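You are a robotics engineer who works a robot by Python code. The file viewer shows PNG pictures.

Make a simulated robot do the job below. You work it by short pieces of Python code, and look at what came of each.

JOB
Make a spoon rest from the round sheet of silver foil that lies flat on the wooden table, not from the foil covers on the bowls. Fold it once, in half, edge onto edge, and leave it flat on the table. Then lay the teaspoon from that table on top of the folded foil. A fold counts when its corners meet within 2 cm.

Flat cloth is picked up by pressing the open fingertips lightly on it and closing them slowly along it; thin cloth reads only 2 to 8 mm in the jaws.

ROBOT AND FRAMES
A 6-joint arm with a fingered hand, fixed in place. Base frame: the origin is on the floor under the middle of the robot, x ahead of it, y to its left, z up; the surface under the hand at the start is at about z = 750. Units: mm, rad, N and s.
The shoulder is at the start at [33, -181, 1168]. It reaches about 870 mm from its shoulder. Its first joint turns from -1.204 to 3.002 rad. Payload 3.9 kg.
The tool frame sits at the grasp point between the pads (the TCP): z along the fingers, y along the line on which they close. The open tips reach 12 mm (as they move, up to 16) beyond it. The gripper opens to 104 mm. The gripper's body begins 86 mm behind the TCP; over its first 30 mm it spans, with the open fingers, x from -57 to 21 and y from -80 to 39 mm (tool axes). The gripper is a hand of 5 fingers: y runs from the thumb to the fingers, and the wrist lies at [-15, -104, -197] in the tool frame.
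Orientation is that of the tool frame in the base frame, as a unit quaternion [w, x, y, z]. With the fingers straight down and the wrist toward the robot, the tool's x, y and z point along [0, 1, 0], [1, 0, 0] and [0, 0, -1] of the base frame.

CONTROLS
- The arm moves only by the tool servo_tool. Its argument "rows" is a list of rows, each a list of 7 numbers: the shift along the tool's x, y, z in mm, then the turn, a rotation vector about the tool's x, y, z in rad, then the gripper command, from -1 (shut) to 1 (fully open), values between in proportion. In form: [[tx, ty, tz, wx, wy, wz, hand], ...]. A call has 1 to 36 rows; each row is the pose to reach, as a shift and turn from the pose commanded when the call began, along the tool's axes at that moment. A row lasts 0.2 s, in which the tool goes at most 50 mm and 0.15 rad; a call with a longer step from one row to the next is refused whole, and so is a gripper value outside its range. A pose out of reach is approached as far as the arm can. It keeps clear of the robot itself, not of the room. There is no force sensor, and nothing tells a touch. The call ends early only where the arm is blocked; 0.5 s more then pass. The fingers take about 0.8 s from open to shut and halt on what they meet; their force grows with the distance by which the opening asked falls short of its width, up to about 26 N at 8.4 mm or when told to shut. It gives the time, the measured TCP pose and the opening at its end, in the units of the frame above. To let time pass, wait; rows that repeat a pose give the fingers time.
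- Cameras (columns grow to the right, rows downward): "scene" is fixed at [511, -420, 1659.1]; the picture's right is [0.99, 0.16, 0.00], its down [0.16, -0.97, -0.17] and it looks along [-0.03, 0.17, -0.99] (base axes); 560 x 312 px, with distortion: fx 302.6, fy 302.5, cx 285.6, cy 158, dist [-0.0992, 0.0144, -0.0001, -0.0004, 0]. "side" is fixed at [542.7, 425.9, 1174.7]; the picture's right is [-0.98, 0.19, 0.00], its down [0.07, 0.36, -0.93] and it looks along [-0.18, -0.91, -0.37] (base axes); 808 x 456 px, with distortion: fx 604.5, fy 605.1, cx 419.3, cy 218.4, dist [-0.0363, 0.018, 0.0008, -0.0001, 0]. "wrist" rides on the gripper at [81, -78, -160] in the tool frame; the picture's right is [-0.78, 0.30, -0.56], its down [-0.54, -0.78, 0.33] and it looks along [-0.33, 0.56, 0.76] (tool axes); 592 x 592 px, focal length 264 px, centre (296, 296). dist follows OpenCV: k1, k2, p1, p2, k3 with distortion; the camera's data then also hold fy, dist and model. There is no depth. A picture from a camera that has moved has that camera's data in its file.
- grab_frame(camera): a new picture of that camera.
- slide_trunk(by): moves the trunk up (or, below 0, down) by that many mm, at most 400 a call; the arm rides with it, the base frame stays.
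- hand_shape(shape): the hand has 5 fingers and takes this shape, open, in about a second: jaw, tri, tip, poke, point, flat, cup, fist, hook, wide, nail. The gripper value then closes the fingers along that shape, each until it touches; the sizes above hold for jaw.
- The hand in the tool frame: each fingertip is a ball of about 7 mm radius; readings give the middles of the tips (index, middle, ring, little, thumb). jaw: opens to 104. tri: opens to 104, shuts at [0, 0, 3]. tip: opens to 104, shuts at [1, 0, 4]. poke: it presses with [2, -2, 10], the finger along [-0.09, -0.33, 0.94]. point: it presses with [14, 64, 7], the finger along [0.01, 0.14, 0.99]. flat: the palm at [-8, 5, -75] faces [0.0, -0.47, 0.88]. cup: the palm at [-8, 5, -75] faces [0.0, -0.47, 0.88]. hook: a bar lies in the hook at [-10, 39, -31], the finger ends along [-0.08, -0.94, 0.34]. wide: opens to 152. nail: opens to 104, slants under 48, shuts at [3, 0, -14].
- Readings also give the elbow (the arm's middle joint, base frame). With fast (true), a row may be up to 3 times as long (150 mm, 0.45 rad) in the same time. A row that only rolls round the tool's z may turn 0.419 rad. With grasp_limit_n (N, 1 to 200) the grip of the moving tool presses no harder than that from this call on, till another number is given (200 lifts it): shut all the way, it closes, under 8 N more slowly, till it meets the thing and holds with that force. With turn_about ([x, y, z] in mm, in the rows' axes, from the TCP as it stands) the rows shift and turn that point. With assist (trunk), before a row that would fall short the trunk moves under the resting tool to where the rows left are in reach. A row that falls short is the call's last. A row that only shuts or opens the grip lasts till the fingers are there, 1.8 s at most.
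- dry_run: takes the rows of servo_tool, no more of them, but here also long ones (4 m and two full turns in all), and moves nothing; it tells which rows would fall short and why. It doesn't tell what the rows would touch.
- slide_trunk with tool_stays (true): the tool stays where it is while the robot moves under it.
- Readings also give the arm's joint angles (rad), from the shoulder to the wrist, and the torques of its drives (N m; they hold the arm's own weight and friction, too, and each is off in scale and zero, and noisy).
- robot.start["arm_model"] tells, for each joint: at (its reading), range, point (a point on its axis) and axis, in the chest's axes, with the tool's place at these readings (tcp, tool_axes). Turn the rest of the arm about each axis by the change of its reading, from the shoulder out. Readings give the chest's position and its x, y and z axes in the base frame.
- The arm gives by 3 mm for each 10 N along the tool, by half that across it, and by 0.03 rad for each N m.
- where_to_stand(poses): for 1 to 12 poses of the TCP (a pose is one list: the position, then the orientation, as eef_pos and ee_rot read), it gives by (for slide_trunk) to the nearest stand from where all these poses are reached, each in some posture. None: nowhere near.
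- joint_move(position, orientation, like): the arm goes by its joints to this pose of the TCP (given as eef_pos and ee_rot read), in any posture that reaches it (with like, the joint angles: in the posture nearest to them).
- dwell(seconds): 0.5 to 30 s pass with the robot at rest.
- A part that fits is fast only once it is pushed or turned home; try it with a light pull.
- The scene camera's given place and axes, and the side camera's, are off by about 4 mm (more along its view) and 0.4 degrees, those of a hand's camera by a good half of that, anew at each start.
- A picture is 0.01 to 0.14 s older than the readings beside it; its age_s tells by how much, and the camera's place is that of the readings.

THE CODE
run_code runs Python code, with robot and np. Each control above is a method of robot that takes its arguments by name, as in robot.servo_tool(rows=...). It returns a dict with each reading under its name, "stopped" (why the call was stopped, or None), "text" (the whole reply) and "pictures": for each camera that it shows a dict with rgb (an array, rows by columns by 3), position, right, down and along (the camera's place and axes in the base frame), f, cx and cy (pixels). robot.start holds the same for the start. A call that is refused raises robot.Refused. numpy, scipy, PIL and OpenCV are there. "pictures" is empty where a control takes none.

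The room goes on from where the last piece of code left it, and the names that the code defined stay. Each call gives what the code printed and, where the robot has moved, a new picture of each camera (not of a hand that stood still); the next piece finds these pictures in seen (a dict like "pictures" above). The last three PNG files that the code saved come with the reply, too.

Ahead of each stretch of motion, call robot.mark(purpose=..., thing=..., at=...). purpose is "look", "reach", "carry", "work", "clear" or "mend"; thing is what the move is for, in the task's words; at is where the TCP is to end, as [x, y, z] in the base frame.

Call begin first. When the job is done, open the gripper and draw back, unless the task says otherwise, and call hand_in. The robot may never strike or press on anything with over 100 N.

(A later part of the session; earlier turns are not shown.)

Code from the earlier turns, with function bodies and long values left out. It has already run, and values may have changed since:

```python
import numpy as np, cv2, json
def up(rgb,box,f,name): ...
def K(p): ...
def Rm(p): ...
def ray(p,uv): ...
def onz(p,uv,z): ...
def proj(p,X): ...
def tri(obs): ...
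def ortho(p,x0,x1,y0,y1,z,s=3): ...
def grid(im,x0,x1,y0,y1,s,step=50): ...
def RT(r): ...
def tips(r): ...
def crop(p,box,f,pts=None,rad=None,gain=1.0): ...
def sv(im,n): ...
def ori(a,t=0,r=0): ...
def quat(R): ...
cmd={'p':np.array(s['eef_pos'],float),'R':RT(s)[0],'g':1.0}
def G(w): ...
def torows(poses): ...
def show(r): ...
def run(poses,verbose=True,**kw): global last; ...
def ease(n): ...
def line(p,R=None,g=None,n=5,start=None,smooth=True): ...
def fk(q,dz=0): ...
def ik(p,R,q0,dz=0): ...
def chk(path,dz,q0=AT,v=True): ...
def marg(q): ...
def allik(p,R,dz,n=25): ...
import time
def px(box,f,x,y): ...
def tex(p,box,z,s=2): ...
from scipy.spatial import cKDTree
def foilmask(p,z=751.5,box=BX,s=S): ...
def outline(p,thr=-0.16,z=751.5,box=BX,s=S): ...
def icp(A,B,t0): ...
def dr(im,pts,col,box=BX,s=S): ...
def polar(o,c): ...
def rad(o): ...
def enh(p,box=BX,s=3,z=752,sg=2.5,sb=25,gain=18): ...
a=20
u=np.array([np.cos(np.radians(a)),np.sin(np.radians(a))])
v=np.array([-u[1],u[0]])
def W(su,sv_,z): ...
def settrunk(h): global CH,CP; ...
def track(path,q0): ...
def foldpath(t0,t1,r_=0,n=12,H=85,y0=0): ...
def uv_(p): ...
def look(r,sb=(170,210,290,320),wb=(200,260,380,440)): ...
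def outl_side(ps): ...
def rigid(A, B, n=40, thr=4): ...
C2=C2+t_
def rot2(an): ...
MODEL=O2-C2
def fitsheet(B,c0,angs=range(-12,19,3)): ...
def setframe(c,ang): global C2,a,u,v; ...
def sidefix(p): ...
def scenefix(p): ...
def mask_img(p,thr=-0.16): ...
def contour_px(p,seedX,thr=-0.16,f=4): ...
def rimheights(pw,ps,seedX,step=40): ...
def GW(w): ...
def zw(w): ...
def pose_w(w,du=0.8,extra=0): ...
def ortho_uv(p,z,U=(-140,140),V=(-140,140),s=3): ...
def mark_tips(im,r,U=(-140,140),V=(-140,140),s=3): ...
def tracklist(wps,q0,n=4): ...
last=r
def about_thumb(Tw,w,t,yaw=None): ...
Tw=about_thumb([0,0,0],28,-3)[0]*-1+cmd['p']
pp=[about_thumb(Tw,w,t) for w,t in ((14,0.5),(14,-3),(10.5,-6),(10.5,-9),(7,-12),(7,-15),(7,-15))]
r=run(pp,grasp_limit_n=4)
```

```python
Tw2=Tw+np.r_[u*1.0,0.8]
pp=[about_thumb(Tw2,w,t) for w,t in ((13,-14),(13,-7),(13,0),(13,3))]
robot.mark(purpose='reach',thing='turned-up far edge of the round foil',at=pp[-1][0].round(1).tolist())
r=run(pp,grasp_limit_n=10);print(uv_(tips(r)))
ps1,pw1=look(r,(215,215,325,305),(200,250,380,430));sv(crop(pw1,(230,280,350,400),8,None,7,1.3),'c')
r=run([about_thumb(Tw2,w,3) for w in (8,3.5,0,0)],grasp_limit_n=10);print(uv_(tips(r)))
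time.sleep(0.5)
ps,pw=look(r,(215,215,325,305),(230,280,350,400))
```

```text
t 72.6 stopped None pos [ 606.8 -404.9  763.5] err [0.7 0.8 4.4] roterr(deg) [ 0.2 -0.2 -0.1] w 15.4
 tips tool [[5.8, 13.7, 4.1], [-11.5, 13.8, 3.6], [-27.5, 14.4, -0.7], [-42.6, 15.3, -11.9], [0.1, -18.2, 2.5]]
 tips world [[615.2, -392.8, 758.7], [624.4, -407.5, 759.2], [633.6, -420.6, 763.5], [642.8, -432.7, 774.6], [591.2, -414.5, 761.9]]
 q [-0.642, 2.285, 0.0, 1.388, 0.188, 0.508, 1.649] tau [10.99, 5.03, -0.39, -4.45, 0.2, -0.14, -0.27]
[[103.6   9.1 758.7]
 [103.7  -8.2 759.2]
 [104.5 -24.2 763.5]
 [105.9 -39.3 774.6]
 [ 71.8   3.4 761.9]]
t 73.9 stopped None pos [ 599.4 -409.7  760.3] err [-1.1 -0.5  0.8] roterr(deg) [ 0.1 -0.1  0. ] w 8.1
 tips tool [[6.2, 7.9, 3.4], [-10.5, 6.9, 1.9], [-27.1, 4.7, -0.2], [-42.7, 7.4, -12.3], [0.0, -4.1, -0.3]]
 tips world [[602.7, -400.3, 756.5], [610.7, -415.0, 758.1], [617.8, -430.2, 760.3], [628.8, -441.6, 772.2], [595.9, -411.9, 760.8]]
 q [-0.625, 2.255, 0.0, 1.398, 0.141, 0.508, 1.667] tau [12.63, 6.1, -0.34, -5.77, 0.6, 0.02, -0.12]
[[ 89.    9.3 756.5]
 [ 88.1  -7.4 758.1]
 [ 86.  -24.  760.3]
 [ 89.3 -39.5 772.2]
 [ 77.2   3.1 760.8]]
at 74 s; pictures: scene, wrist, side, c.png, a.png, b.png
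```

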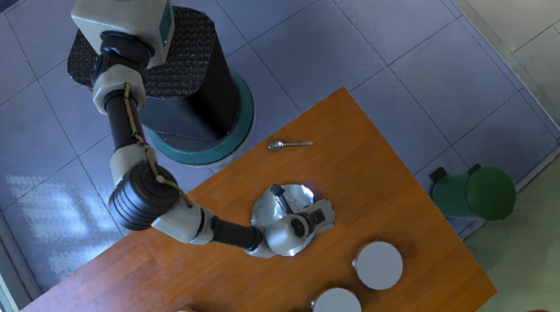

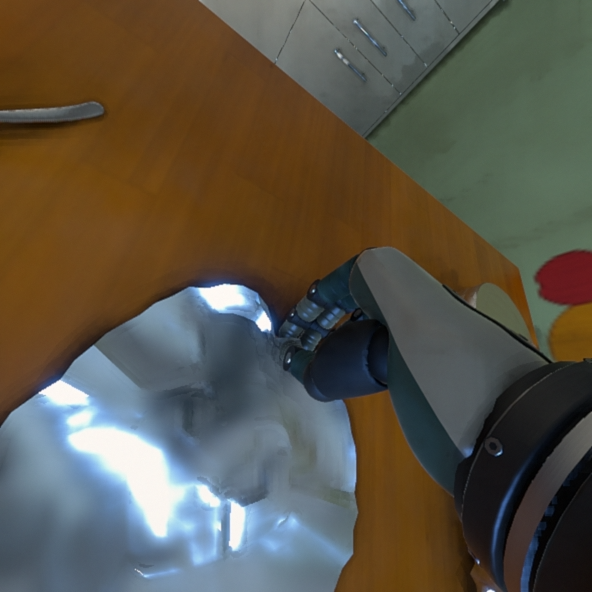

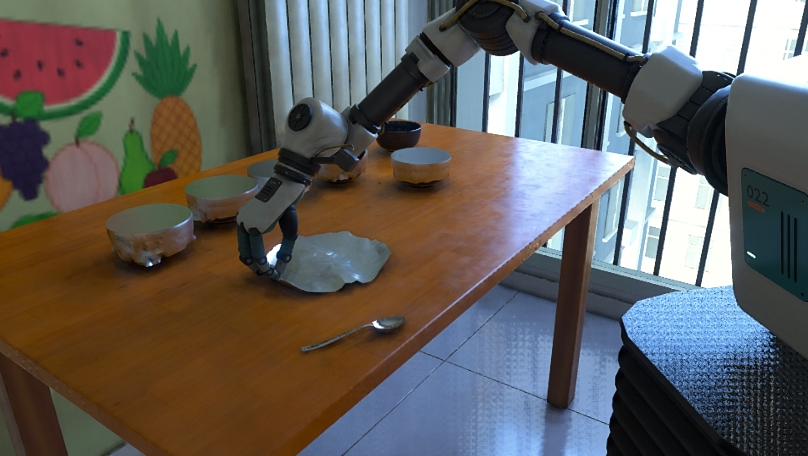

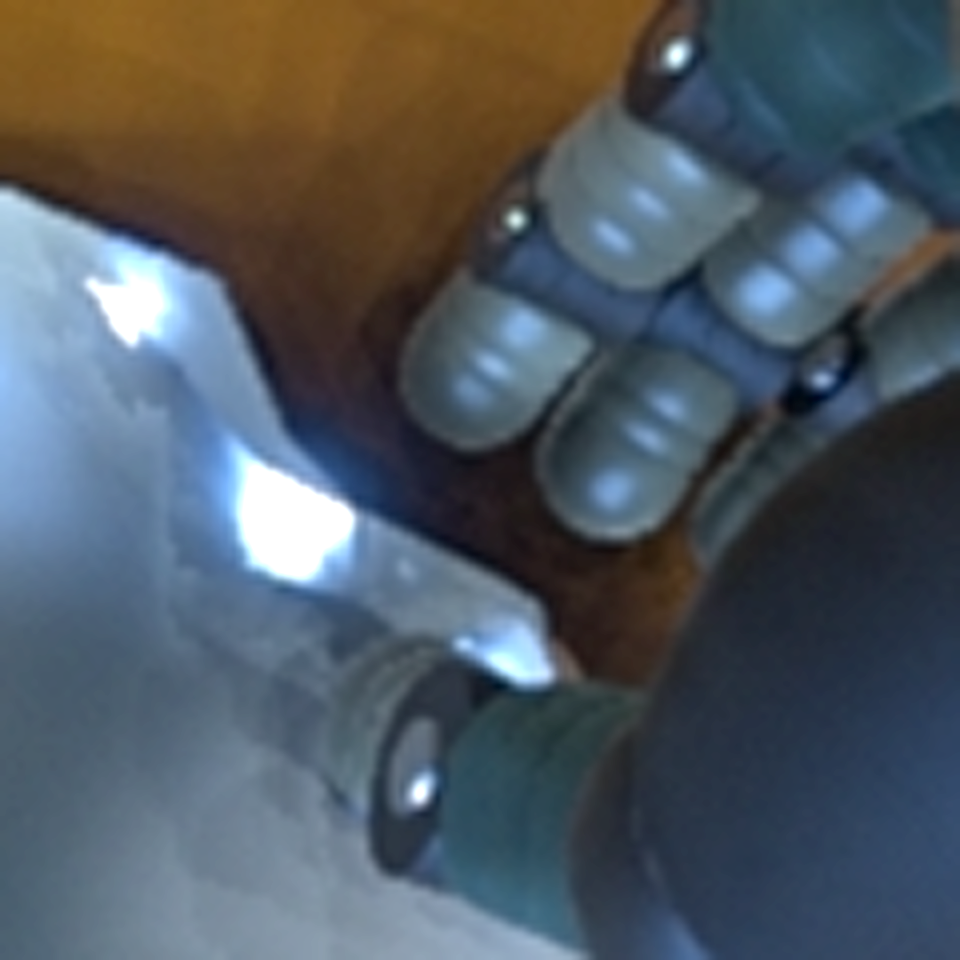

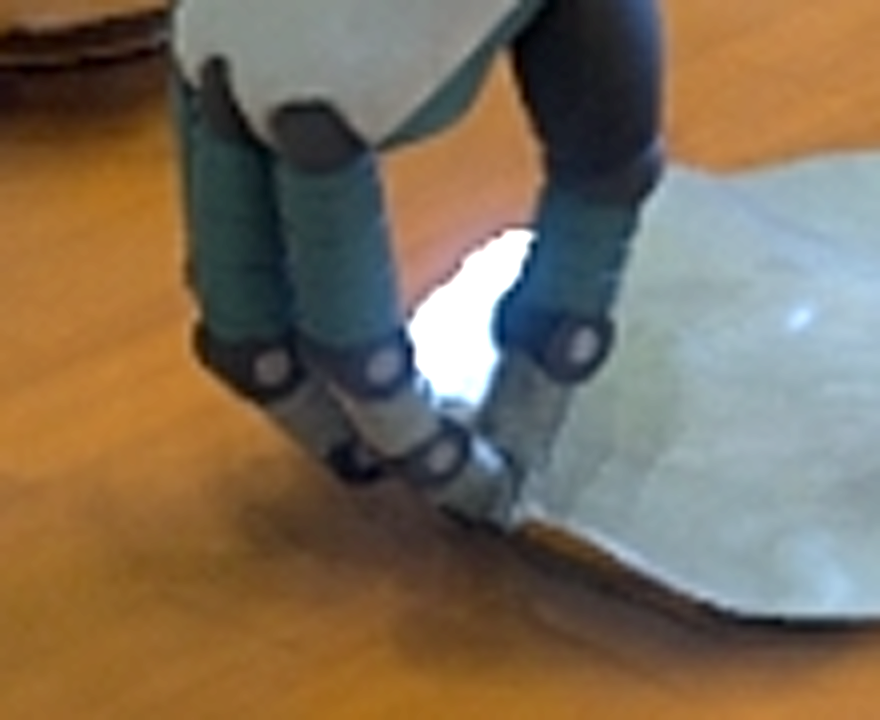

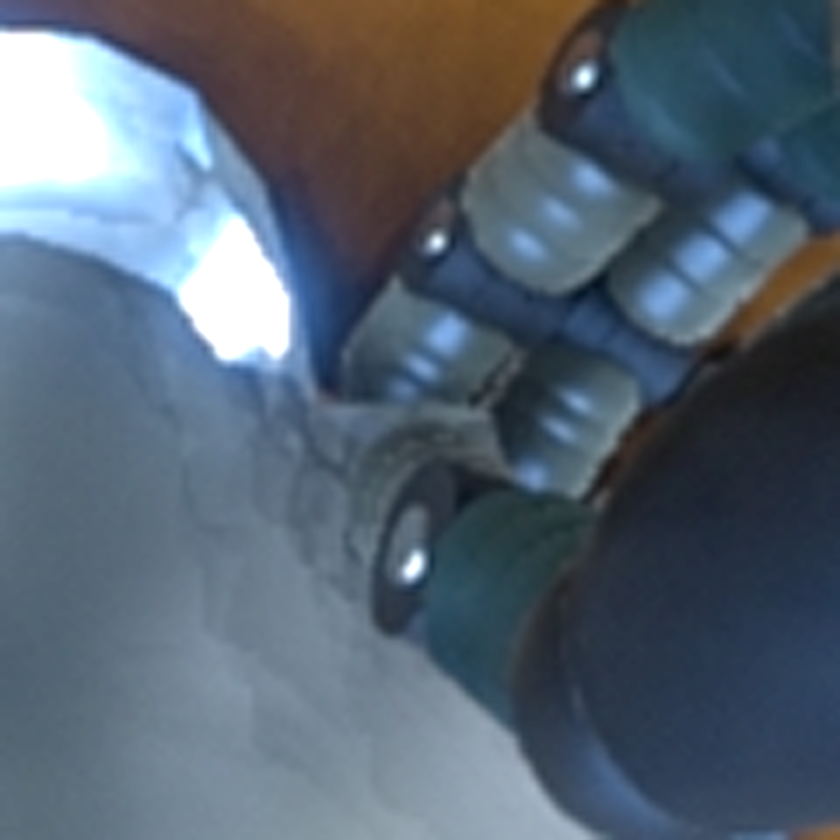

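```python
P16=seen
print(uv_(cmd['p']))
sv(np.hstack([ortho_uv(P16['wrist'],758,s=2),ortho_uv(scenefix(P16['scene']),758,s=2)]),'c')
goal=W(62,3,812)
robot.mark(purpose='work',thing='fold the round foil in half',at=goal.round(1).tolist())
pp=[(W(su,3,z),ori(a,t),-1) for su,z,t in ((82,763,3),(81,770,3),(79,780,2),(75,791,1),(70,801,0),(65,808,0),(62,812,0))]
r=run(pp,grasp_limit_n=14);print(uv_(tips(r)))
time.sleep(0.5)
ps,pw=look(r,(230,170,410,310),(0,250,420,592))
```

```text
[[ 82.5   3.  759.5]]
t 75.8 stopped None pos [ 581.4 -420.   813. ] err [-1.7  0.   1. ] roterr(deg) [ 0.  -0.2  0.2] w 3.2
 tips tool [[6.3, 7.7, 4.1], [-11.1, 5.3, 1.9], [-26.8, 1.6, -0.2], [-42.2, 3.9, -12.0], [0.2, -3.4, 1.6]]
 tips world [[584.6, -410.6, 808.9], [591.8, -426.6, 811.1], [597.0, -441.8, 813.2], [607.2, -453.6, 825.0], [578.4, -421.6, 811.4]]
 q [-0.429, 2.136, 0.0, 1.422, -0.133, 0.588, 1.848] tau [12.32, 9.47, -0.22, -6.33, 1.23, -0.17, -0.09]
[[ 68.3  10.3 808.9]
 [ 65.9  -7.1 811.1]
 [ 62.3 -22.8 813.2]
 [ 64.6 -38.2 825. ]
 [ 57.2   4.1 811.4]]
at 76 s; pictures: scene, wrist, side, c.png, a.png, b.png
```

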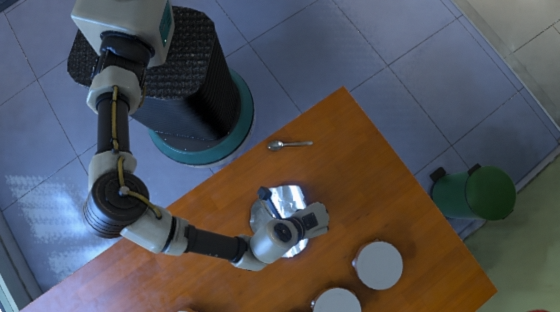

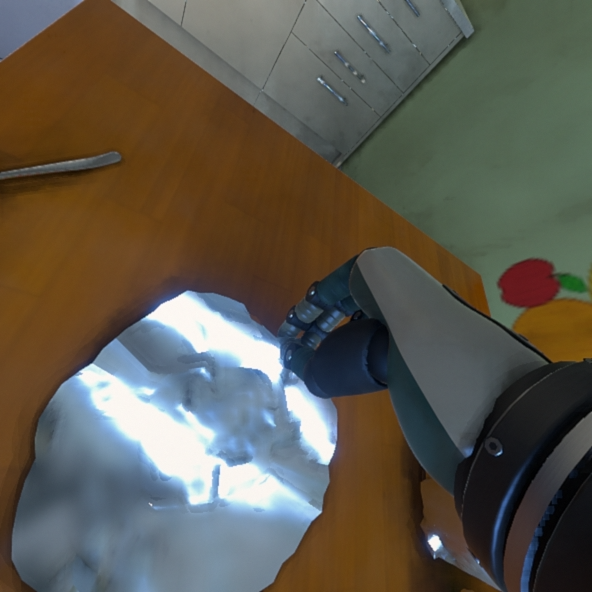

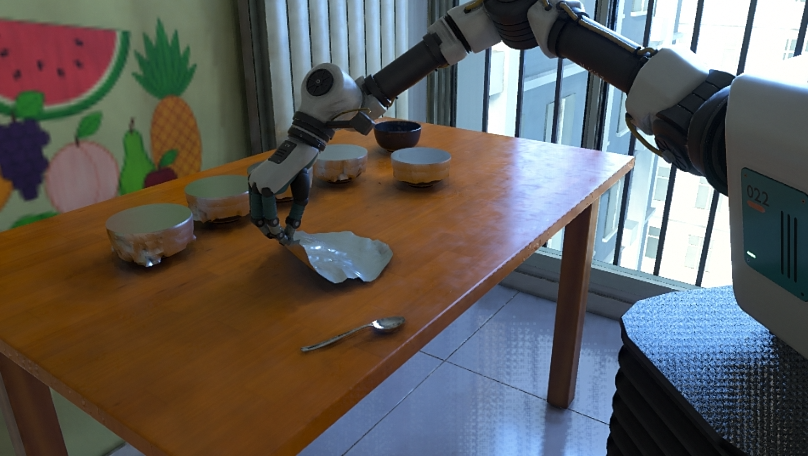

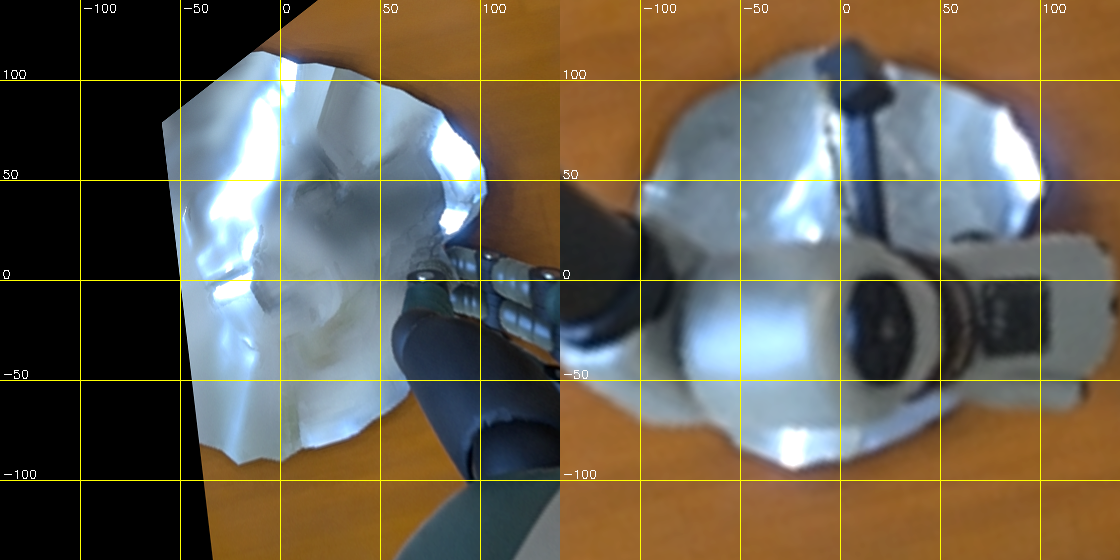

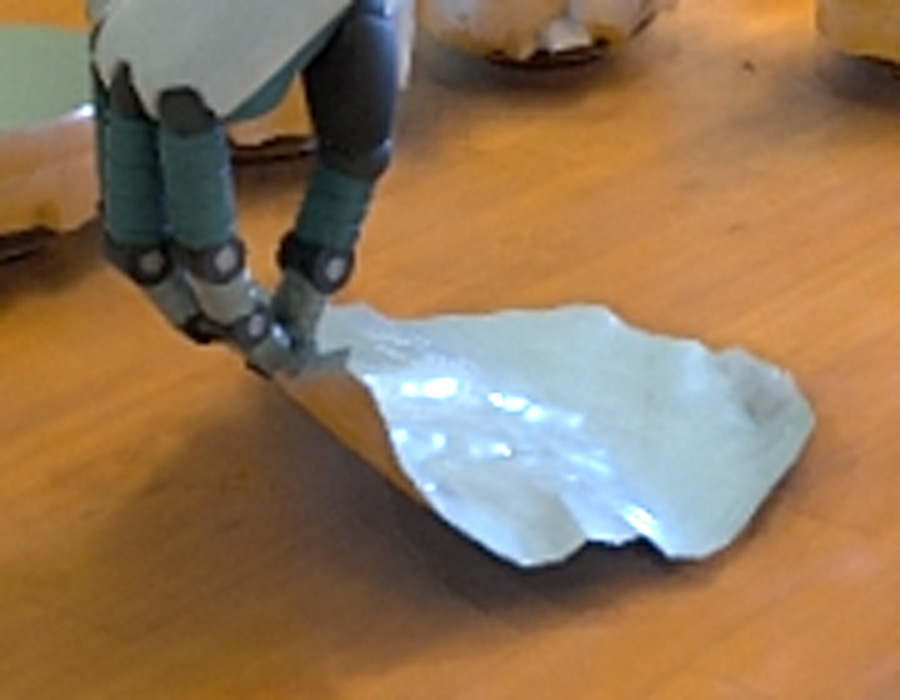

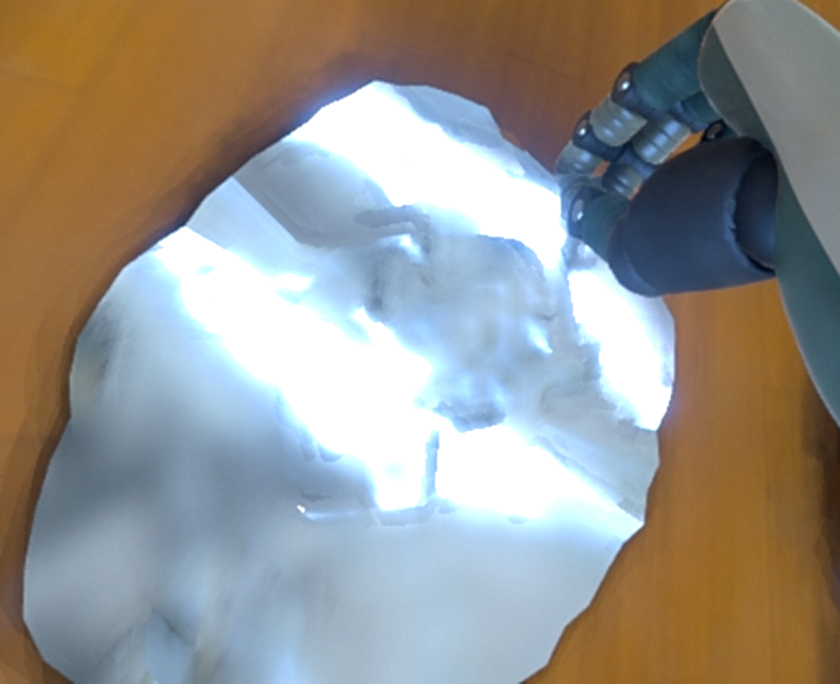

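```python
P17=seen
# model outline in the sheet's own axes (own u at 20 deg)
MO=MODEL@rot2(-20).T
rh=rimheights(P17['wrist'],sidefix(P17['side']),W(-60,20,756),25)
q=uv_(rh);print(q.round(0).astype(int).tolist())
def overlay(im,ang,c,col=(255,0,0),U=(-160,120),V=(-140,140),s=2,sel=None):
    X=MO@rot2(ang).T+c
    for x,y in (X if sel is None else X[sel])[::3]: cv2.circle(im,(int((x-U[0])*s),int((V[1]-y)*s)),1,col,-1)
    return im
def fithalf(B,c0,sel,angs=range(-16,17,4)):
    T=cKDTree(B);best=None;Mh=MO[sel]
    for a0 in angs:
        an=float(a0);c=np.array(c0,float)
        for i in range(40):
            X=Mh@rot2(an).T+c;d,j=T.query(X);k=d<(15 if i<12 else 4)
            if k.sum()<5: break
            A0=Mh[k];B0=B[j[k]];H=(A0-A0.mean(0)).T@(B0-B0.mean(0));an=np.degrees(np.arctan2(H[0,1]-H[1,0],H[0,0]+H[1,1]));c=B0.mean(0)-rot2(an)@A0.mean(0)
        sc=np.minimum(d,4).mean()
        if best is None or sc<best[0]: best=(round(float(sc),2),round(float(an),1),c)
    return best
def rim_uv(p,z,seedX): return uv_(onz(p,contour_px(p,seedX),z))[:,:2]
sel=MO[:,0]<-35
fits={}
for nm,p in (('side',sidefix(P17['side'])),('wrist',P17['wrist']),('scene',scenefix(P17['scene']))):
    fits[nm]=fithalf(rim_uv(p,758,W(-60,60,757)),[-14,10],sel);print(nm,fits[nm])
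UU=(-160,120)
f=fits['wrist']
sv(np.hstack([overlay(ortho_uv(p,758,UU,s=2),f[1],f[2]) for p in (P17['wrist'],sidefix(P17['side']))]),'a')
sv(overlay(ortho_uv(scenefix(P17['scene']),758,UU,s=2),f[1],f[2]),'b')
```

```text
[[87, 56, 796], [88, 61, 792], [89, 65, 791], [91, 70, 786], [89, 74, 784], [79, 79, 800], [79, 83, 798], [86, 87, 778], [73, 90, 797], [74, 93, 790], [69, 104, 763], [64, 105, 763], [59, 106, 761], [55, 108, 760], [50, 107, 758], [45, 108, 756], [41, 109, 756], [36, 109, 754], [31, 110, 756], [27, 110, 756], [23, 111, 756], [19, 112, 756], [15, 112, 755], [11, 112, 754], [8, 113, 753], [4, 114, 753], [0, 115, 753], [-4, 114, 752], [-8, 114, 752], [-11, 114, 752], [-15, 114, 752], [-19, 113, 752], [-22, 113, 753], [-26, 112, 754], [-29, 111, 755], [-32, 110, 756], [-35, 109, 756], [-37, 107, 756], [-40, 106, 757], [-43, 104, 756], [-45, 102, 756], [-48, 100, 755], [-50, 99, 756], [-53, 99, 756], [-48, 95, 800], [-50, 95, 798], [-52, 94, 796], [-55, 93, 795], [-57, 92, 793], [-60, 91, 792], [-62, 90, 790], [-64, 89, 788], [-67, 89, 785], [-75, 88, 764], [-73, 87, 776], [-77, 86, 769], [-86, 77, 763], [-91, 72, 760], [-92, 68, 760], [-96, 64, 750], [-98, 60, 746], [-89, 61, 770], [-89, 58, 770], [-88, 56, 771], [-88, 53, 771], [-87, 51, 772], [-87, 48, 772], [-87, 46, 772], [-86, 43, 773], [-85, 41, 774], [-85, 38, 772], [-85, 35, 772], [-86, 31, 770], [-86, 28, 768], [-86, 25, 768], [-85, 22, 769], [-84, 19, 770], [-84, 16, 770], [-84, 12, 768], [-84, 9, 768], [-84, 5, 767], [-84, 1, 766], [-83, -3, 766], [-83, -6, 765], [-83, -10, 765], [-82, -14, 765], [-81, -17, 766], [-80, -20, 768], [-80, -23, 769], [-79, -28, 768], [-79, -32, 768], [-79, -37, 766], [-79, -43, 764], [-79, -49, 762], [-80, -55, 759], [-80, -62, 756], [-79, -67, 754], [-76, -71, 754],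 [-73, -75, 754], [-70, -76, 754], [-66, -77, 754], [-63, -80, 754], [-59, -84, 754], [-55, -87, 754], [-51, -90, 753], [-47, -92, 753], [-43, -93, 754], [-38, -95, 755], [-33, -96, 759], [-28, -97, 762], [-24, -96, 764], [-20, -95, 765], [-16, -92, 768], [-11, -86, 776], [5, -114, 745], [9, -112, 752], [15, -110, 758], [19, -105, 766], [23, -101, 768], [27, -96, 771], [31, -92, 772], [35, -86, 776], [39, -82, 779], [42, -75, 784], [45, -70, 788], [48, -66, 788], [50, -61, 794], [55, -71, 790], [57, -74, 794], [59, -77, 798]]
side (1.82, -10.0, array([-0.8, 12.7]))
wrist (2.57, -11.6, array([10.3, 15.4]))
scene (2.57, -13.2, array([-4.2,  9.9]))
at 76 s; pictures: a.png, b.png
```

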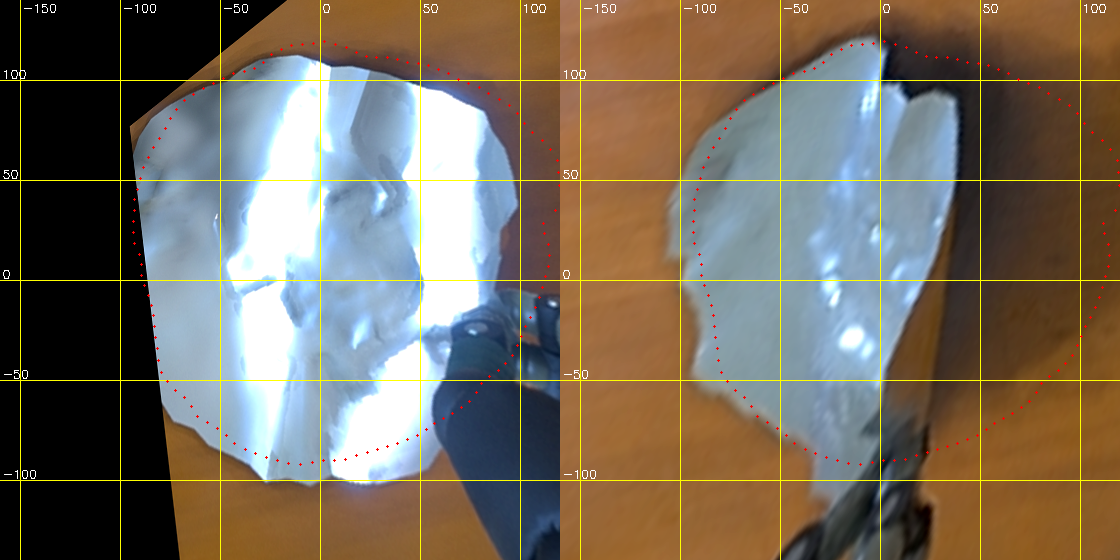

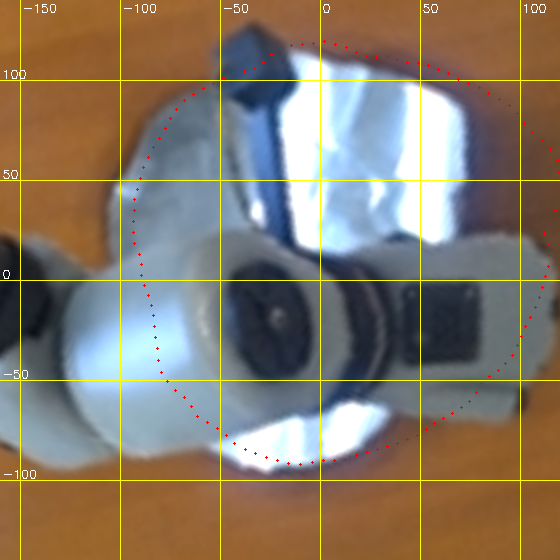

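```python
setframe(C2-3*u+12*v,21.0)
print(uv_(cmd['p']),W(-100,9,765))
qc=np.array(last['joint angles'])
t0=time.time()
for h in (-135,-90,-50,-10,30):
    settrunk(h)
    q0,e=ik(cmd['p'],cmd['R'],qc)
    print('trunk',h,np.array2string(q0,precision=2),round(e,1))
    for y1,t1 in ((21,-10),(21,-28),(32,-28)):
        wps=[(cmd['p'],cmd['R']),(W(20,7,848),ori(28,-3)),(W(-40,9,845),ori((y1+28)/2,t1*0.4)),(W(-85,9,810),ori(y1,t1*0.8)),(W(-100,9,765),ori(y1,t1))]
        E,Q=tracklist(wps,q0,3);print('   ',y1,t1,E.round(0),'step',np.abs(np.diff(Q,axis=0)).max().round(2),'marg',round(min(marg(q) for q in Q),2),np.array2string(Q[-1],precision=2))
settrunk(-135);print(time.time()-t0)
```

```text
[[ 65.5   3.6 812. ]] [ 426.6 -474.3  765. ]
trunk -135 [-0.46  2.15  0.    1.4  -0.08  0.59  1.8 ] 0.0
    21 -10 [ 0.  0.  0.  0.  7. 21. 35. 48. 61. 65. 68. 70.] step 0.33 marg 0.5 [ 0.02  1.48  0.    1.3  -0.93  0.98  2.16]
    21 -28 [ 0.  0.  0.  0. 17. 36. 54. 71. 85. 87. 86. 84.] step 0.37 marg 0.5 [-0.28  1.41  0.    1.25 -0.06  0.94  1.31]
    32 -28 [ 0.  0.  0.  0. 13. 30. 44. 56. 64. 65. 64. 61.] step 0.29 marg 0.5 [-0.26  1.42  0.    1.21 -0.13  1.07  1.29]
trunk -90 [-0.7   2.22  0.    1.38  0.24  0.52  1.55] 0.0
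    21 -10 [ 0.  0.  0.  0.  0. 10. 23. 35. 46. 48. 48. 48.] step 0.33 marg 0.43 [-0.22  1.46  0.    1.36 -0.78  0.73  2.  ]
    21 -28 [ 0.  0.  0.  0.  4. 24. 40. 54. 65. 63. 60. 55.] step 0.48 marg 0.43 [-0.47  1.38  0.    1.41  0.15  0.71  1.06]
    32 -28 [ 0.  0.  0.  0.  0. 17. 29. 39. 45. 43. 40. 35.] step 0.49 marg 0.43 [-0.44  1.4   0.    1.34  0.02  0.87  1.1 ]
trunk -50 [-0.91  2.3   0.    1.35  0.56  0.5   1.3 ] 0.0
    21 -10 [ 0.  0.  0.  0.  0.  0.  6. 17. 27. 26. 24. 22.] step 0.36 marg 0.33 [-0.42  1.44  0.    1.44 -0.62  0.5   1.82]
    21 -28 [ 0.  0.  0.  0.  0.  7. 20. 32. 40. 37. 32. 25.] step 0.46 marg 0.33 [-0.57  1.35  0.    1.54  0.31  0.51  0.84]
    32 -28 [ 0.  0.  0.  0.  0.  0. 11. 18. 22. 18. 13.  7.] step 0.53 marg 0.33 [-0.56  1.37  0.    1.45  0.13  0.68  0.94]
trunk -10 [-1.12  2.39  0.    1.27  0.84  0.53  1.11] 0.0
    21 -10 [0. 0. 0. 0. 0. 0. 0. 0. 1. 0. 0. 0.] step 0.37 marg 0.11 [-0.31  1.23  0.    1.39 -0.96  0.53  1.94]
    21 -28 [ 0.  0.  0.  0.  0.  0.  0.  4. 10.  5.  0.  0.] step 0.33 marg 0.11 [-0.44  1.12  0.    1.46 -0.17  0.45  1.11]
    32 -28 [0. 0. 0. 0. 0. 0. 0. 0. 0. 0. 0. 0.] step 0.34 marg 0.01 [-1.14  1.85  0.    1.53  1.14  0.88  0.27]
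trunk 30 [-1.15  2.44  0.    1.46  1.34  0.36  0.63] 34.6
    21 -10 [19.  5.  0.  0.  0.  0.  0.  0.  0.  0.  0.  2.] step 0.22 marg 0.0 [-1.15  2.02  0.    1.67  1.62  0.48  0.06]
    21 -28 [19.  5.  0.  0.  0.  0.  0.  0.  0.  1. 14. 27.] step 0.18 marg 0.0 [-1.15  1.89  0.    1.71  1.62  0.72 -0.07]
    32 -28 [19.  5.  0.  0.  0.  0.  0.  0.  1. 13. 25. 37.] step 0.13 marg 0.0 [-1.15  1.86  0.    1.64  1.3   0.71  0.1 ]
9.405397176742554
at 76 s; pictures: none, as the robot has not moved
```

```python
t0=time.time()
for h in (-135,-85):
    settrunk(h)
    q0,e=ik(cmd['p'],cmd['R'],qc)
    for s_ in (70,100,125):
      for y1,t1 in ((24,-15),(24,-28)):
        wps=[(cmd['p'],cmd['R']),(W(60+s_,5,820),ori(28,0)),(W(20+s_,7,848),ori(27,-3)),(W(-40+s_,9,845),ori((y1+27)/2,t1*0.4)),(W(-85+s_,9,810),ori(y1,t1*0.8)),(W(-100+s_,9,765),ori(y1,t1))]
        E,Q=tracklist(wps,q0,3);print(h,s_,y1,t1,E.round(0).astype(int),'step',np.abs(np.diff(Q,axis=0)).max().round(2),'marg',round(min(marg(q) for q in Q),2),'q6min',Q[:,5].min().round(2),np.array2string(Q[-1],precision=2))
settrunk(-135);print(time.time()-t0)
```

```text
-135 70 24 -15 [ 0  0  0  0  0  0  0  0  0  0  8 21 25 28 30] step 0.26 marg 0.21 q6min 0.54 [-0.02  1.46  0.    1.44 -0.85  0.7   2.09]
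-135 70 24 -28 [ 0  0  0  0  0  0  0  0  0  7 23 38 41 42 42] step 0.34 marg 0.21 q6min 0.52 [-0.16  1.4   0.    1.44 -0.28  0.62  1.51]
-135 100 24 -15 [0 0 0 0 0 0 0 0 0 0 0 1 4 7 9] step 0.43 marg 0.12 q6min 0.5 [-0.03  1.47  0.    1.5  -0.89  0.6   2.15]
-135 100 24 -28 [ 0  0  0  0  0  0  0  0  0  0  2 17 20 22 22] step 0.45 marg 0.12 q6min 0.46 [-0.14  1.39  0.    1.52 -0.35  0.48  1.57]
-135 125 24 -15 [0 0 0 0 0 0 0 0 0 0 0 0 0 0 0] step 0.17 marg 0.05 q6min 0.36 [-0.27  1.67  0.    1.59 -0.4   0.36  1.83]
-135 125 24 -28 [0 0 0 0 0 0 0 0 0 0 0 0 2 3 4] step 0.38 marg 0.05 q6min 0.36 [-0.13  1.39  0.    1.58 -0.39  0.39  1.61]
-85 70 24 -15 [0 0 0 0 0 0 0 0 0 0 0 1 2 2 1] step 0.42 marg 0.14 q6min 0.41 [-0.27  1.44  0.    1.51 -0.67  0.46  1.87]
-85 70 24 -28 [ 0  0  0  0  0  0  0  0  0  0  1 13 12 11  8] step 0.45 marg 0.14 q6min 0.37 [-0.35  1.35  0.    1.57 -0.06  0.4   1.21]
-85 100 24 -15 [0 0 0 0 0 0 0 0 0 0 0 0 0 0 0] step 0.29 marg 0.06 q6min 0.2 [-0.55  1.74  0.    1.7   0.48  0.2   0.99]
-85 100 24 -28 [0 0 0 0 0 0 0 0 0 0 0 0 0 0 0] step 0.34 marg 0.06 q6min 0.24 [-0.53  1.65  0.    1.77  1.02  0.31  0.36]
-85 125 24 -15 [0 0 1 0 0 0 0 0 0 0 0 0 0 0 0] step 0.35 marg 0.0 q6min 0.2 [-0.63  1.97  0.    1.76  1.28  0.24  0.38]
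-85 125 24 -28 [0 0 1 0 0 0 0 0 0 0 0 0 0 0 0] step 0.28 marg 0.0 q6min 0.22 [-0.69  1.92  0.    1.77  1.46  0.5   0.14]
9.42100977897644
at 76 s; pictures: none, as the robot has not moved
```

```python
def Wf(c,ang,su,sv_,z):
    uu=np.array([np.cos(np.radians(ang)),np.sin(np.radians(ang))]);return np.array([*(np.array(c)+uu*su+np.array([-uu[1],uu[0]])*sv_),z])
t0=time.time()
for h in (-135,-100):
    settrunk(h)
    q0,e=ik(cmd['p'],cmd['R'],qc)
    for c in ((600,-395),(615,-405),(630,-410)):
      for ang in (28,36):
        wps=[(cmd['p'],cmd['R']),(Wf(c,ang,60,5,820),ori(ang+3,0)),(Wf(c,ang,15,7,848),ori(ang+2,-3)),(Wf(c,ang,-45,9,842),ori(ang,-10)),(Wf(c,ang,-88,9,808),ori(ang,-20)),(Wf(c,ang,-100,9,765),ori(ang,-25)),(Wf(c,ang,-125,9,765),ori(ang,-25))]
        E,Q=tracklist(wps,q0,2);print(h,c,ang,E.round(0).astype(int),'step',np.abs(np.diff(Q,axis=0)).max().round(2),'marg',round(min(marg(q) for q in Q),2),'q6min',Q[:,5].min().round(2),np.array2string(Q[-3],precision=2))
settrunk(-135);print(time.time()-t0)
```

```text
-135 (600, -395) 28 [ 0  0  0  0  0  0  1 21 24 24 31 39] step 0.51 marg 0.14 q6min 0.49 [-0.12  1.41  0.    1.48 -0.46  0.6   1.65]
-135 (600, -395) 36 [ 0  0  0  0  0  0  0  4  5  4 10 16] step 0.31 marg 0.13 q6min 0.6 [-0.11  1.42  0.    1.42 -0.41  0.73  1.53]
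-135 (615, -405) 28 [ 0  0  0  0  0  0  0  9 12 12 19 27] step 0.28 marg 0.11 q6min 0.51 [-0.11  1.41  0.    1.47 -0.45  0.58  1.64]
-135 (615, -405) 36 [0 0 0 0 0 0 0 0 0 0 0 4] step 0.26 marg 0.1 q6min 0.63 [-0.34  1.62  0.    1.47  0.07  0.65  1.21]
-135 (630, -410) 28 [ 0  0  0  0  0  0  0  0  0  0  8 15] step 0.29 marg 0.08 q6min 0.49 [-0.08  1.4   0.    1.47 -0.49  0.55  1.67]
-135 (630, -410) 36 [0 0 0 0 0 0 0 0 0 0 0 0] step 0.2 marg 0.07 q6min 0.64 [-0.47  1.75  0.    1.46  0.37  0.66  1.02]
-100 (600, -395) 28 [ 0  0  0  0  0  0  0  4  4  2 10 17] step 0.36 marg 0.1 q6min 0.4 [-0.26  1.39  0.    1.56 -0.31  0.45  1.47]
-100 (600, -395) 36 [0 0 0 0 0 0 0 0 0 0 0 0] step 0.27 marg 0.09 q6min 0.55 [-0.58  1.71  0.    1.55  0.47  0.6   0.86]
-100 (615, -405) 28 [0 0 0 0 0 0 0 0 0 0 0 5] step 0.41 marg 0.07 q6min 0.38 [-0.48  1.62  0.    1.65  0.44  0.38  0.9 ]
-100 (615, -405) 36 [0 0 0 0 0 0 0 0 0 0 0 0] step 0.22 marg 0.06 q6min 0.58 [-0.68  1.84  0.    1.5   0.68  0.68  0.75]
-100 (630, -410) 28 [0 0 0 0 0 0 0 0 0 0 0 0] step 0.31 marg 0.04 q6min 0.39 [-0.58  1.77  0.    1.65  0.81  0.44  0.65]
-100 (630, -410) 36 [0 0 0 0 0 0 0 0 0 0 0 0] step 0.23 marg 0.04 q6min 0.61 [-0.76  1.93  0.    1.45  0.82  0.74  0.7 ]
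6.130416631698608
at 76 s; pictures: none, as the robot has not moved
```

```python
goal=Wf((622,-400),36,58,6,824)
pp=line(goal,ori(44,0),-1,n=10)
dr_=robot.dry_run(rows=torows(pp))['text'];print(dr_)
if dr_.startswith('every row'):
    robot.mark(purpose='carry',thing='round foil, to where the fold is in reach',at=goal.round(1).tolist())
    r=run(pp)
    setframe((622,-400),36)
    print(uv_(tips(r)))
    time.sleep(0.5)
    ps,pw=look(r,(180,170,380,320),(0,250,420,592))
```

```text
every row is in reach
fingertips at the last pose, as now bent (base frame): [[666.0, -351.0, 821.0], [675.0, -365.0, 823.0], [684.0, -379.0, 824.0], [696.0, -388.0, 836.0], [662.0, -363.0, 824.0]]
t 78.1 stopped None pos [ 664.3 -360.2  824.5] err [-1.1  0.9  0.5] roterr(deg) [ 0.2 -0.2 -0.1] w 3.2
 tips tool [[6.3, 7.7, 4.1], [-11.1, 5.3, 1.9], [-26.8, 1.6, -0.2], [-42.2, 3.9, -12.0], [0.2, -3.4, 1.6]]
 tips world [[665.5, -350.3, 820.4], [675.8, -364.5, 822.6], [684.1, -378.4, 824.7], [696.4, -387.9, 836.5], [661.7, -362.4, 822.9]]
 q [-0.709, 2.485, 0.0, 1.166, 0.401, 0.791, 1.511] tau [17.71, 4.92, -0.47, -7.99, 1.29, -0.09, -0.13]
[[ 64.4  14.6 820.4]
 [ 64.4  -2.9 822.6]
 [ 62.9 -19.  824.7]
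 [ 67.3 -33.9 836.5]
 [ 54.2   7.1 822.9]]
at 78 s; pictures: scene, wrist, side, a.png, b.png
```

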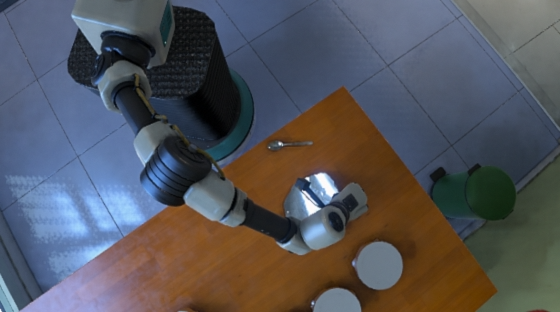

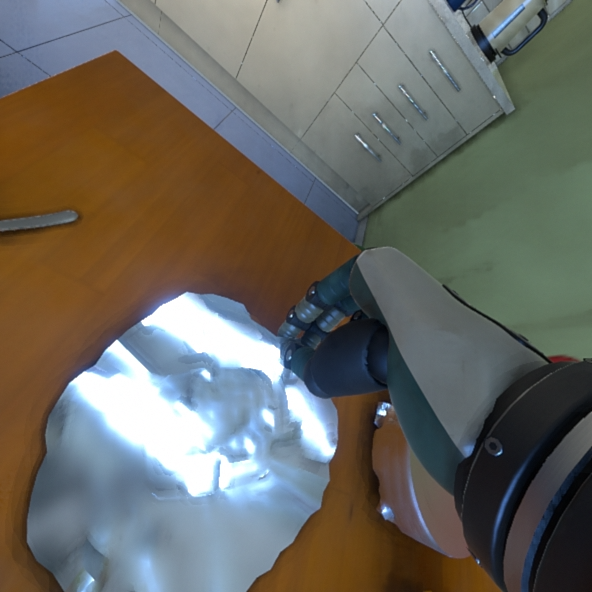

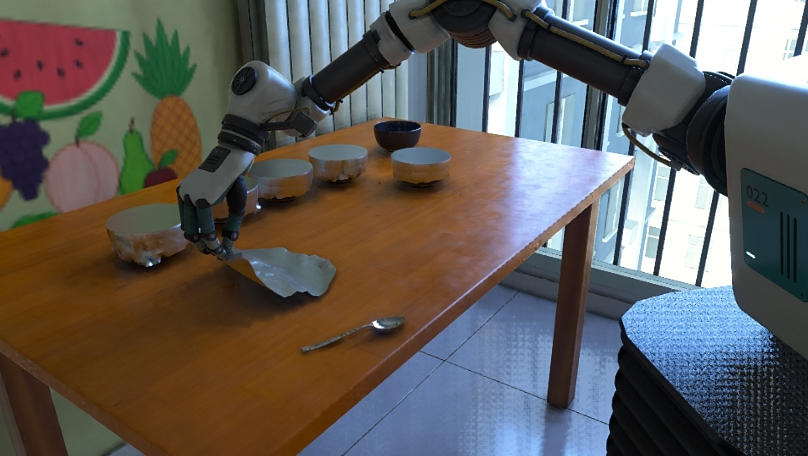

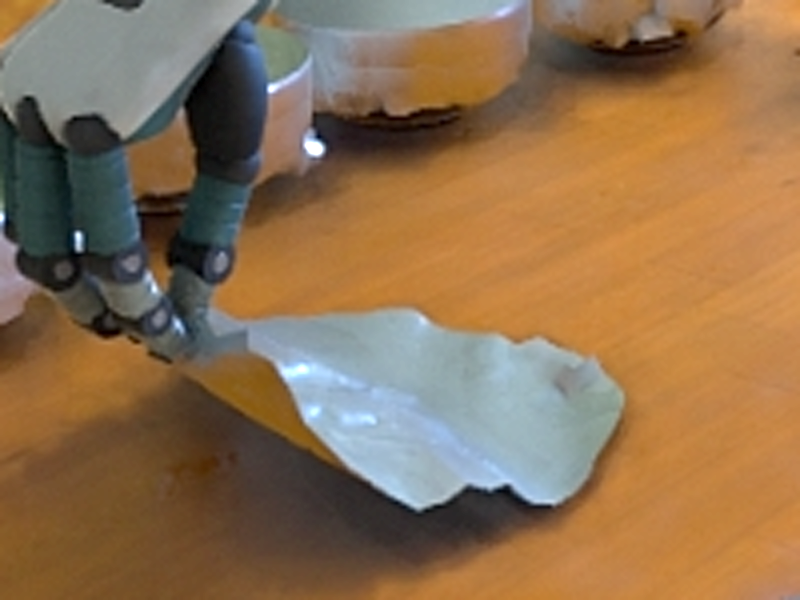

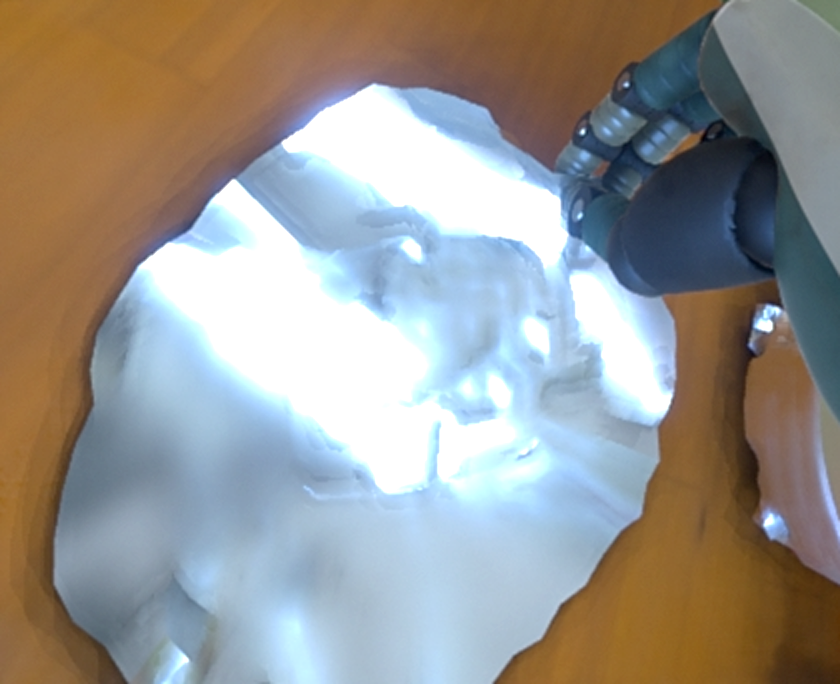

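```python
P18=seen
for nm,p in (('side',sidefix(P18['side'])),('scene',scenefix(P18['scene']))):
    print(nm,fithalf(rim_uv(p,758,W(-60,60,757)),[-5,10],sel))
wp=[(52,7,833,-5,44),(42,8,842,-11,43),(29,9,849,-17,42),(15,10,853,-23,41),(2,11,854,-28,40),(-8,12,853,-32,39),(-12,12,852,-33,39)]
pp=[(W(su,sv_,z),ori(y,t),-1) for su,sv_,z,t,y in wp]
dr_=robot.dry_run(rows=torows(pp))['text'];print(dr_)
if dr_.startswith('every row'):
    robot.mark(purpose='work',thing='fold the round foil in half',at=pp[-1][0].round(1).tolist())
    r=run(pp);print(uv_(tips(r)))
    time.sleep(0.5)
    ps,pw=look(r,(190,160,390,320),(0,230,450,592))
```

```text
side (1.49, -1.7, array([2.7, 8.6]))
scene (2.51, -1.6, array([-2.3,  4.4]))
every row is in reach
fingertips at the last pose, as now bent (base frame): [[607.0, -387.0, 854.0], [615.0, -403.0, 854.0], [622.0, -417.0, 854.0], [628.0, -432.0, 865.0], [603.0, -399.0, 850.0]]
t 79.7 stopped None pos [ 604.5 -396.9  853.5] err [-0.7  0.4  1.5] roterr(deg) [ 0.  -0.2 -0.2] w 3.1
 tips tool [[6.3, 7.7, 4.1], [-11.1, 5.3, 1.9], [-26.8, 1.6, -0.2], [-42.2, 3.9, -12.0], [0.2, -3.4, 1.6]]
 tips world [[607.3, -386.5, 854.3], [615.7, -402.1, 854.8], [622.3, -417.0, 854.6], [628.4, -431.8, 865.8], [602.8, -398.0, 850.3]]
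 q [-0.398, 1.958, 0.0, 1.597, 0.703, 0.642, 0.901] tau [10.96, 9.75, -0.29, -4.95, 0.61, 0.59, -0.1]
[[ -4.   19.5 854.3]
 [ -6.3   2.  854.8]
 [ -9.8 -13.9 854.6]
 [-13.6 -29.5 865.8]
 [-14.3  12.9 850.3]]
at 80 s; pictures: scene, wrist, side, a.png, b.png
```

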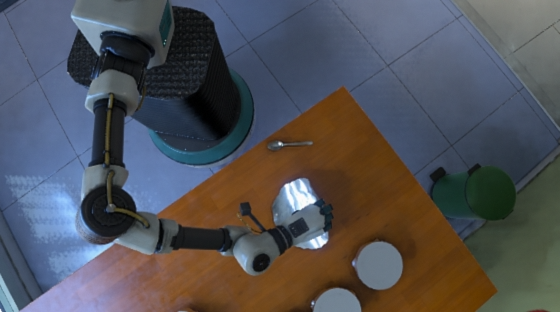

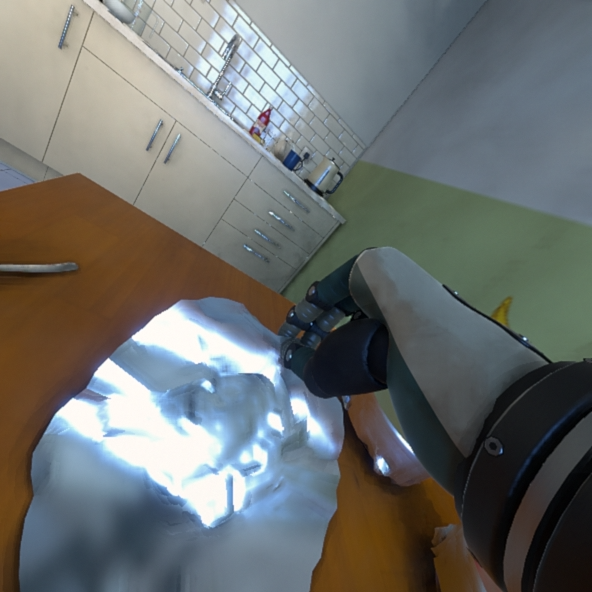

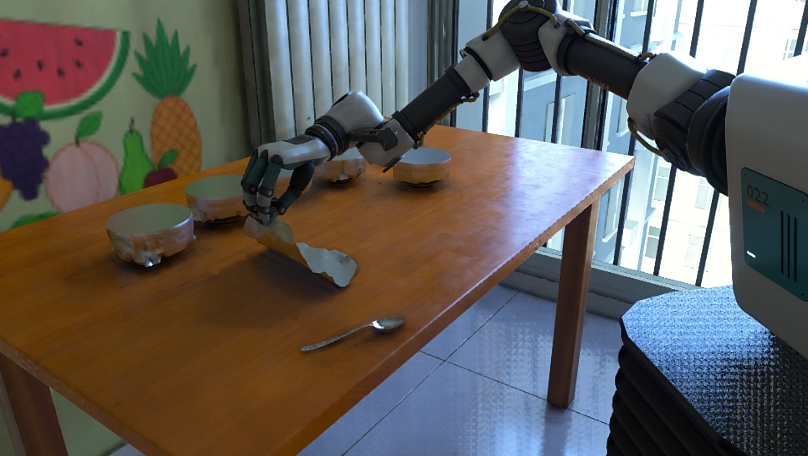

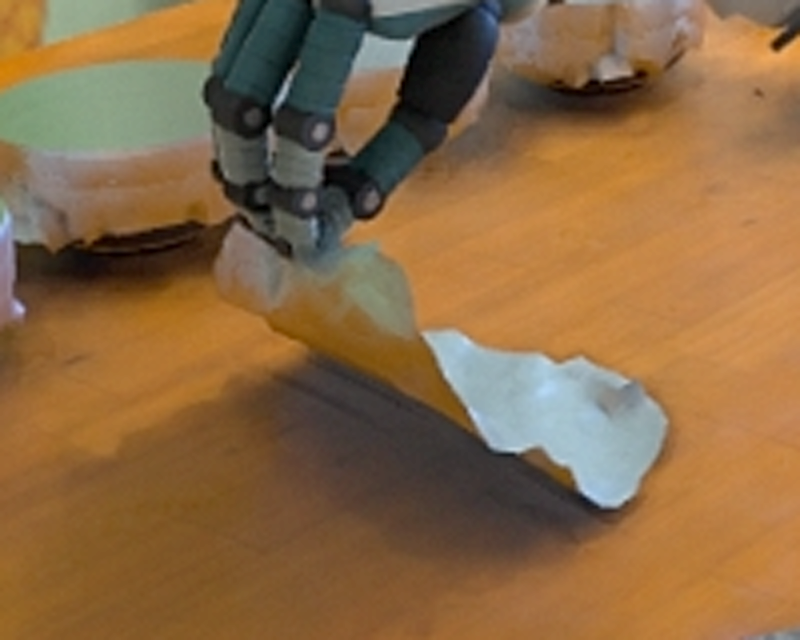

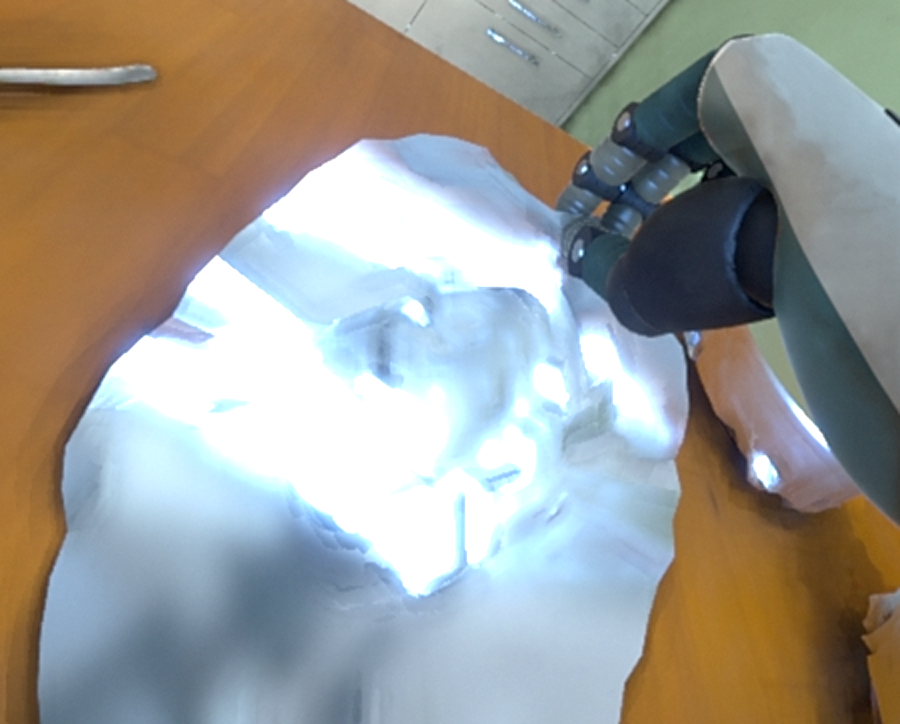

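```python
P19=seen
sdf=sidefix(P19['side'])
sv(crop(P19['side'],(235,195,370,300),7,None,7,1.6),'a');sv(crop(P19['wrist'],(0,280,370,592),2.6,None,7,1.0),'b')
print('side',fithalf(rim_uv(sdf,758,W(-90,40,757)),[-30,10],MO[:,0]<-50))
sv(ortho_uv(scenefix(P19['scene']),775,(-170,110),s=3),'c')
qc=np.array(last['joint angles'])
for tt in (-45,-55):
  for du in (0,25):
    wps=[(cmd['p'],cmd['R']),(W(-12+du,12,845),ori(38,tt)),(W(-45+du,12,825),ori(37,tt)),(W(-80+du,14,800),ori(36,-42)),(W(-105+du,16,768),ori(36,-28))]
    E,Q=tracklist(wps,qc,3);print(tt,du,E.round(0).astype(int),'step',np.abs(np.diff(Q,axis=0)).max().round(2),'marg',round(min(marg(q) for q in Q),2),'q6min',Q[:,5].min().round(2),np.array2string(Q[-1],precision=2))
```

```text
side (1.48, -4.5, array([-31.1,  18.3]))
-45 0 [0 0 0 0 0 0 0 0 0 0 0 0] step 0.2 marg 0.59 q6min 0.65 [-0.29  1.55  0.    1.48  0.03  0.65  1.22]
-45 25 [0 0 0 0 0 0 0 0 0 0 0 0] step 0.16 marg 0.47 q6min 0.59 [-0.44  1.73  0.    1.57  0.43  0.59  0.94]
-55 0 [0 0 0 0 0 0 0 0 0 0 0 0] step 0.25 marg 0.48 q6min 0.65 [-0.29  1.55  0.    1.48  0.03  0.65  1.22]
-55 25 [0 0 0 0 0 0 0 0 0 0 0 0] step 0.22 marg 0.42 q6min 0.59 [-0.44  1.73  0.    1.57  0.43  0.59  0.94]
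at 80 s; pictures: a.png, b.png, c.png
```

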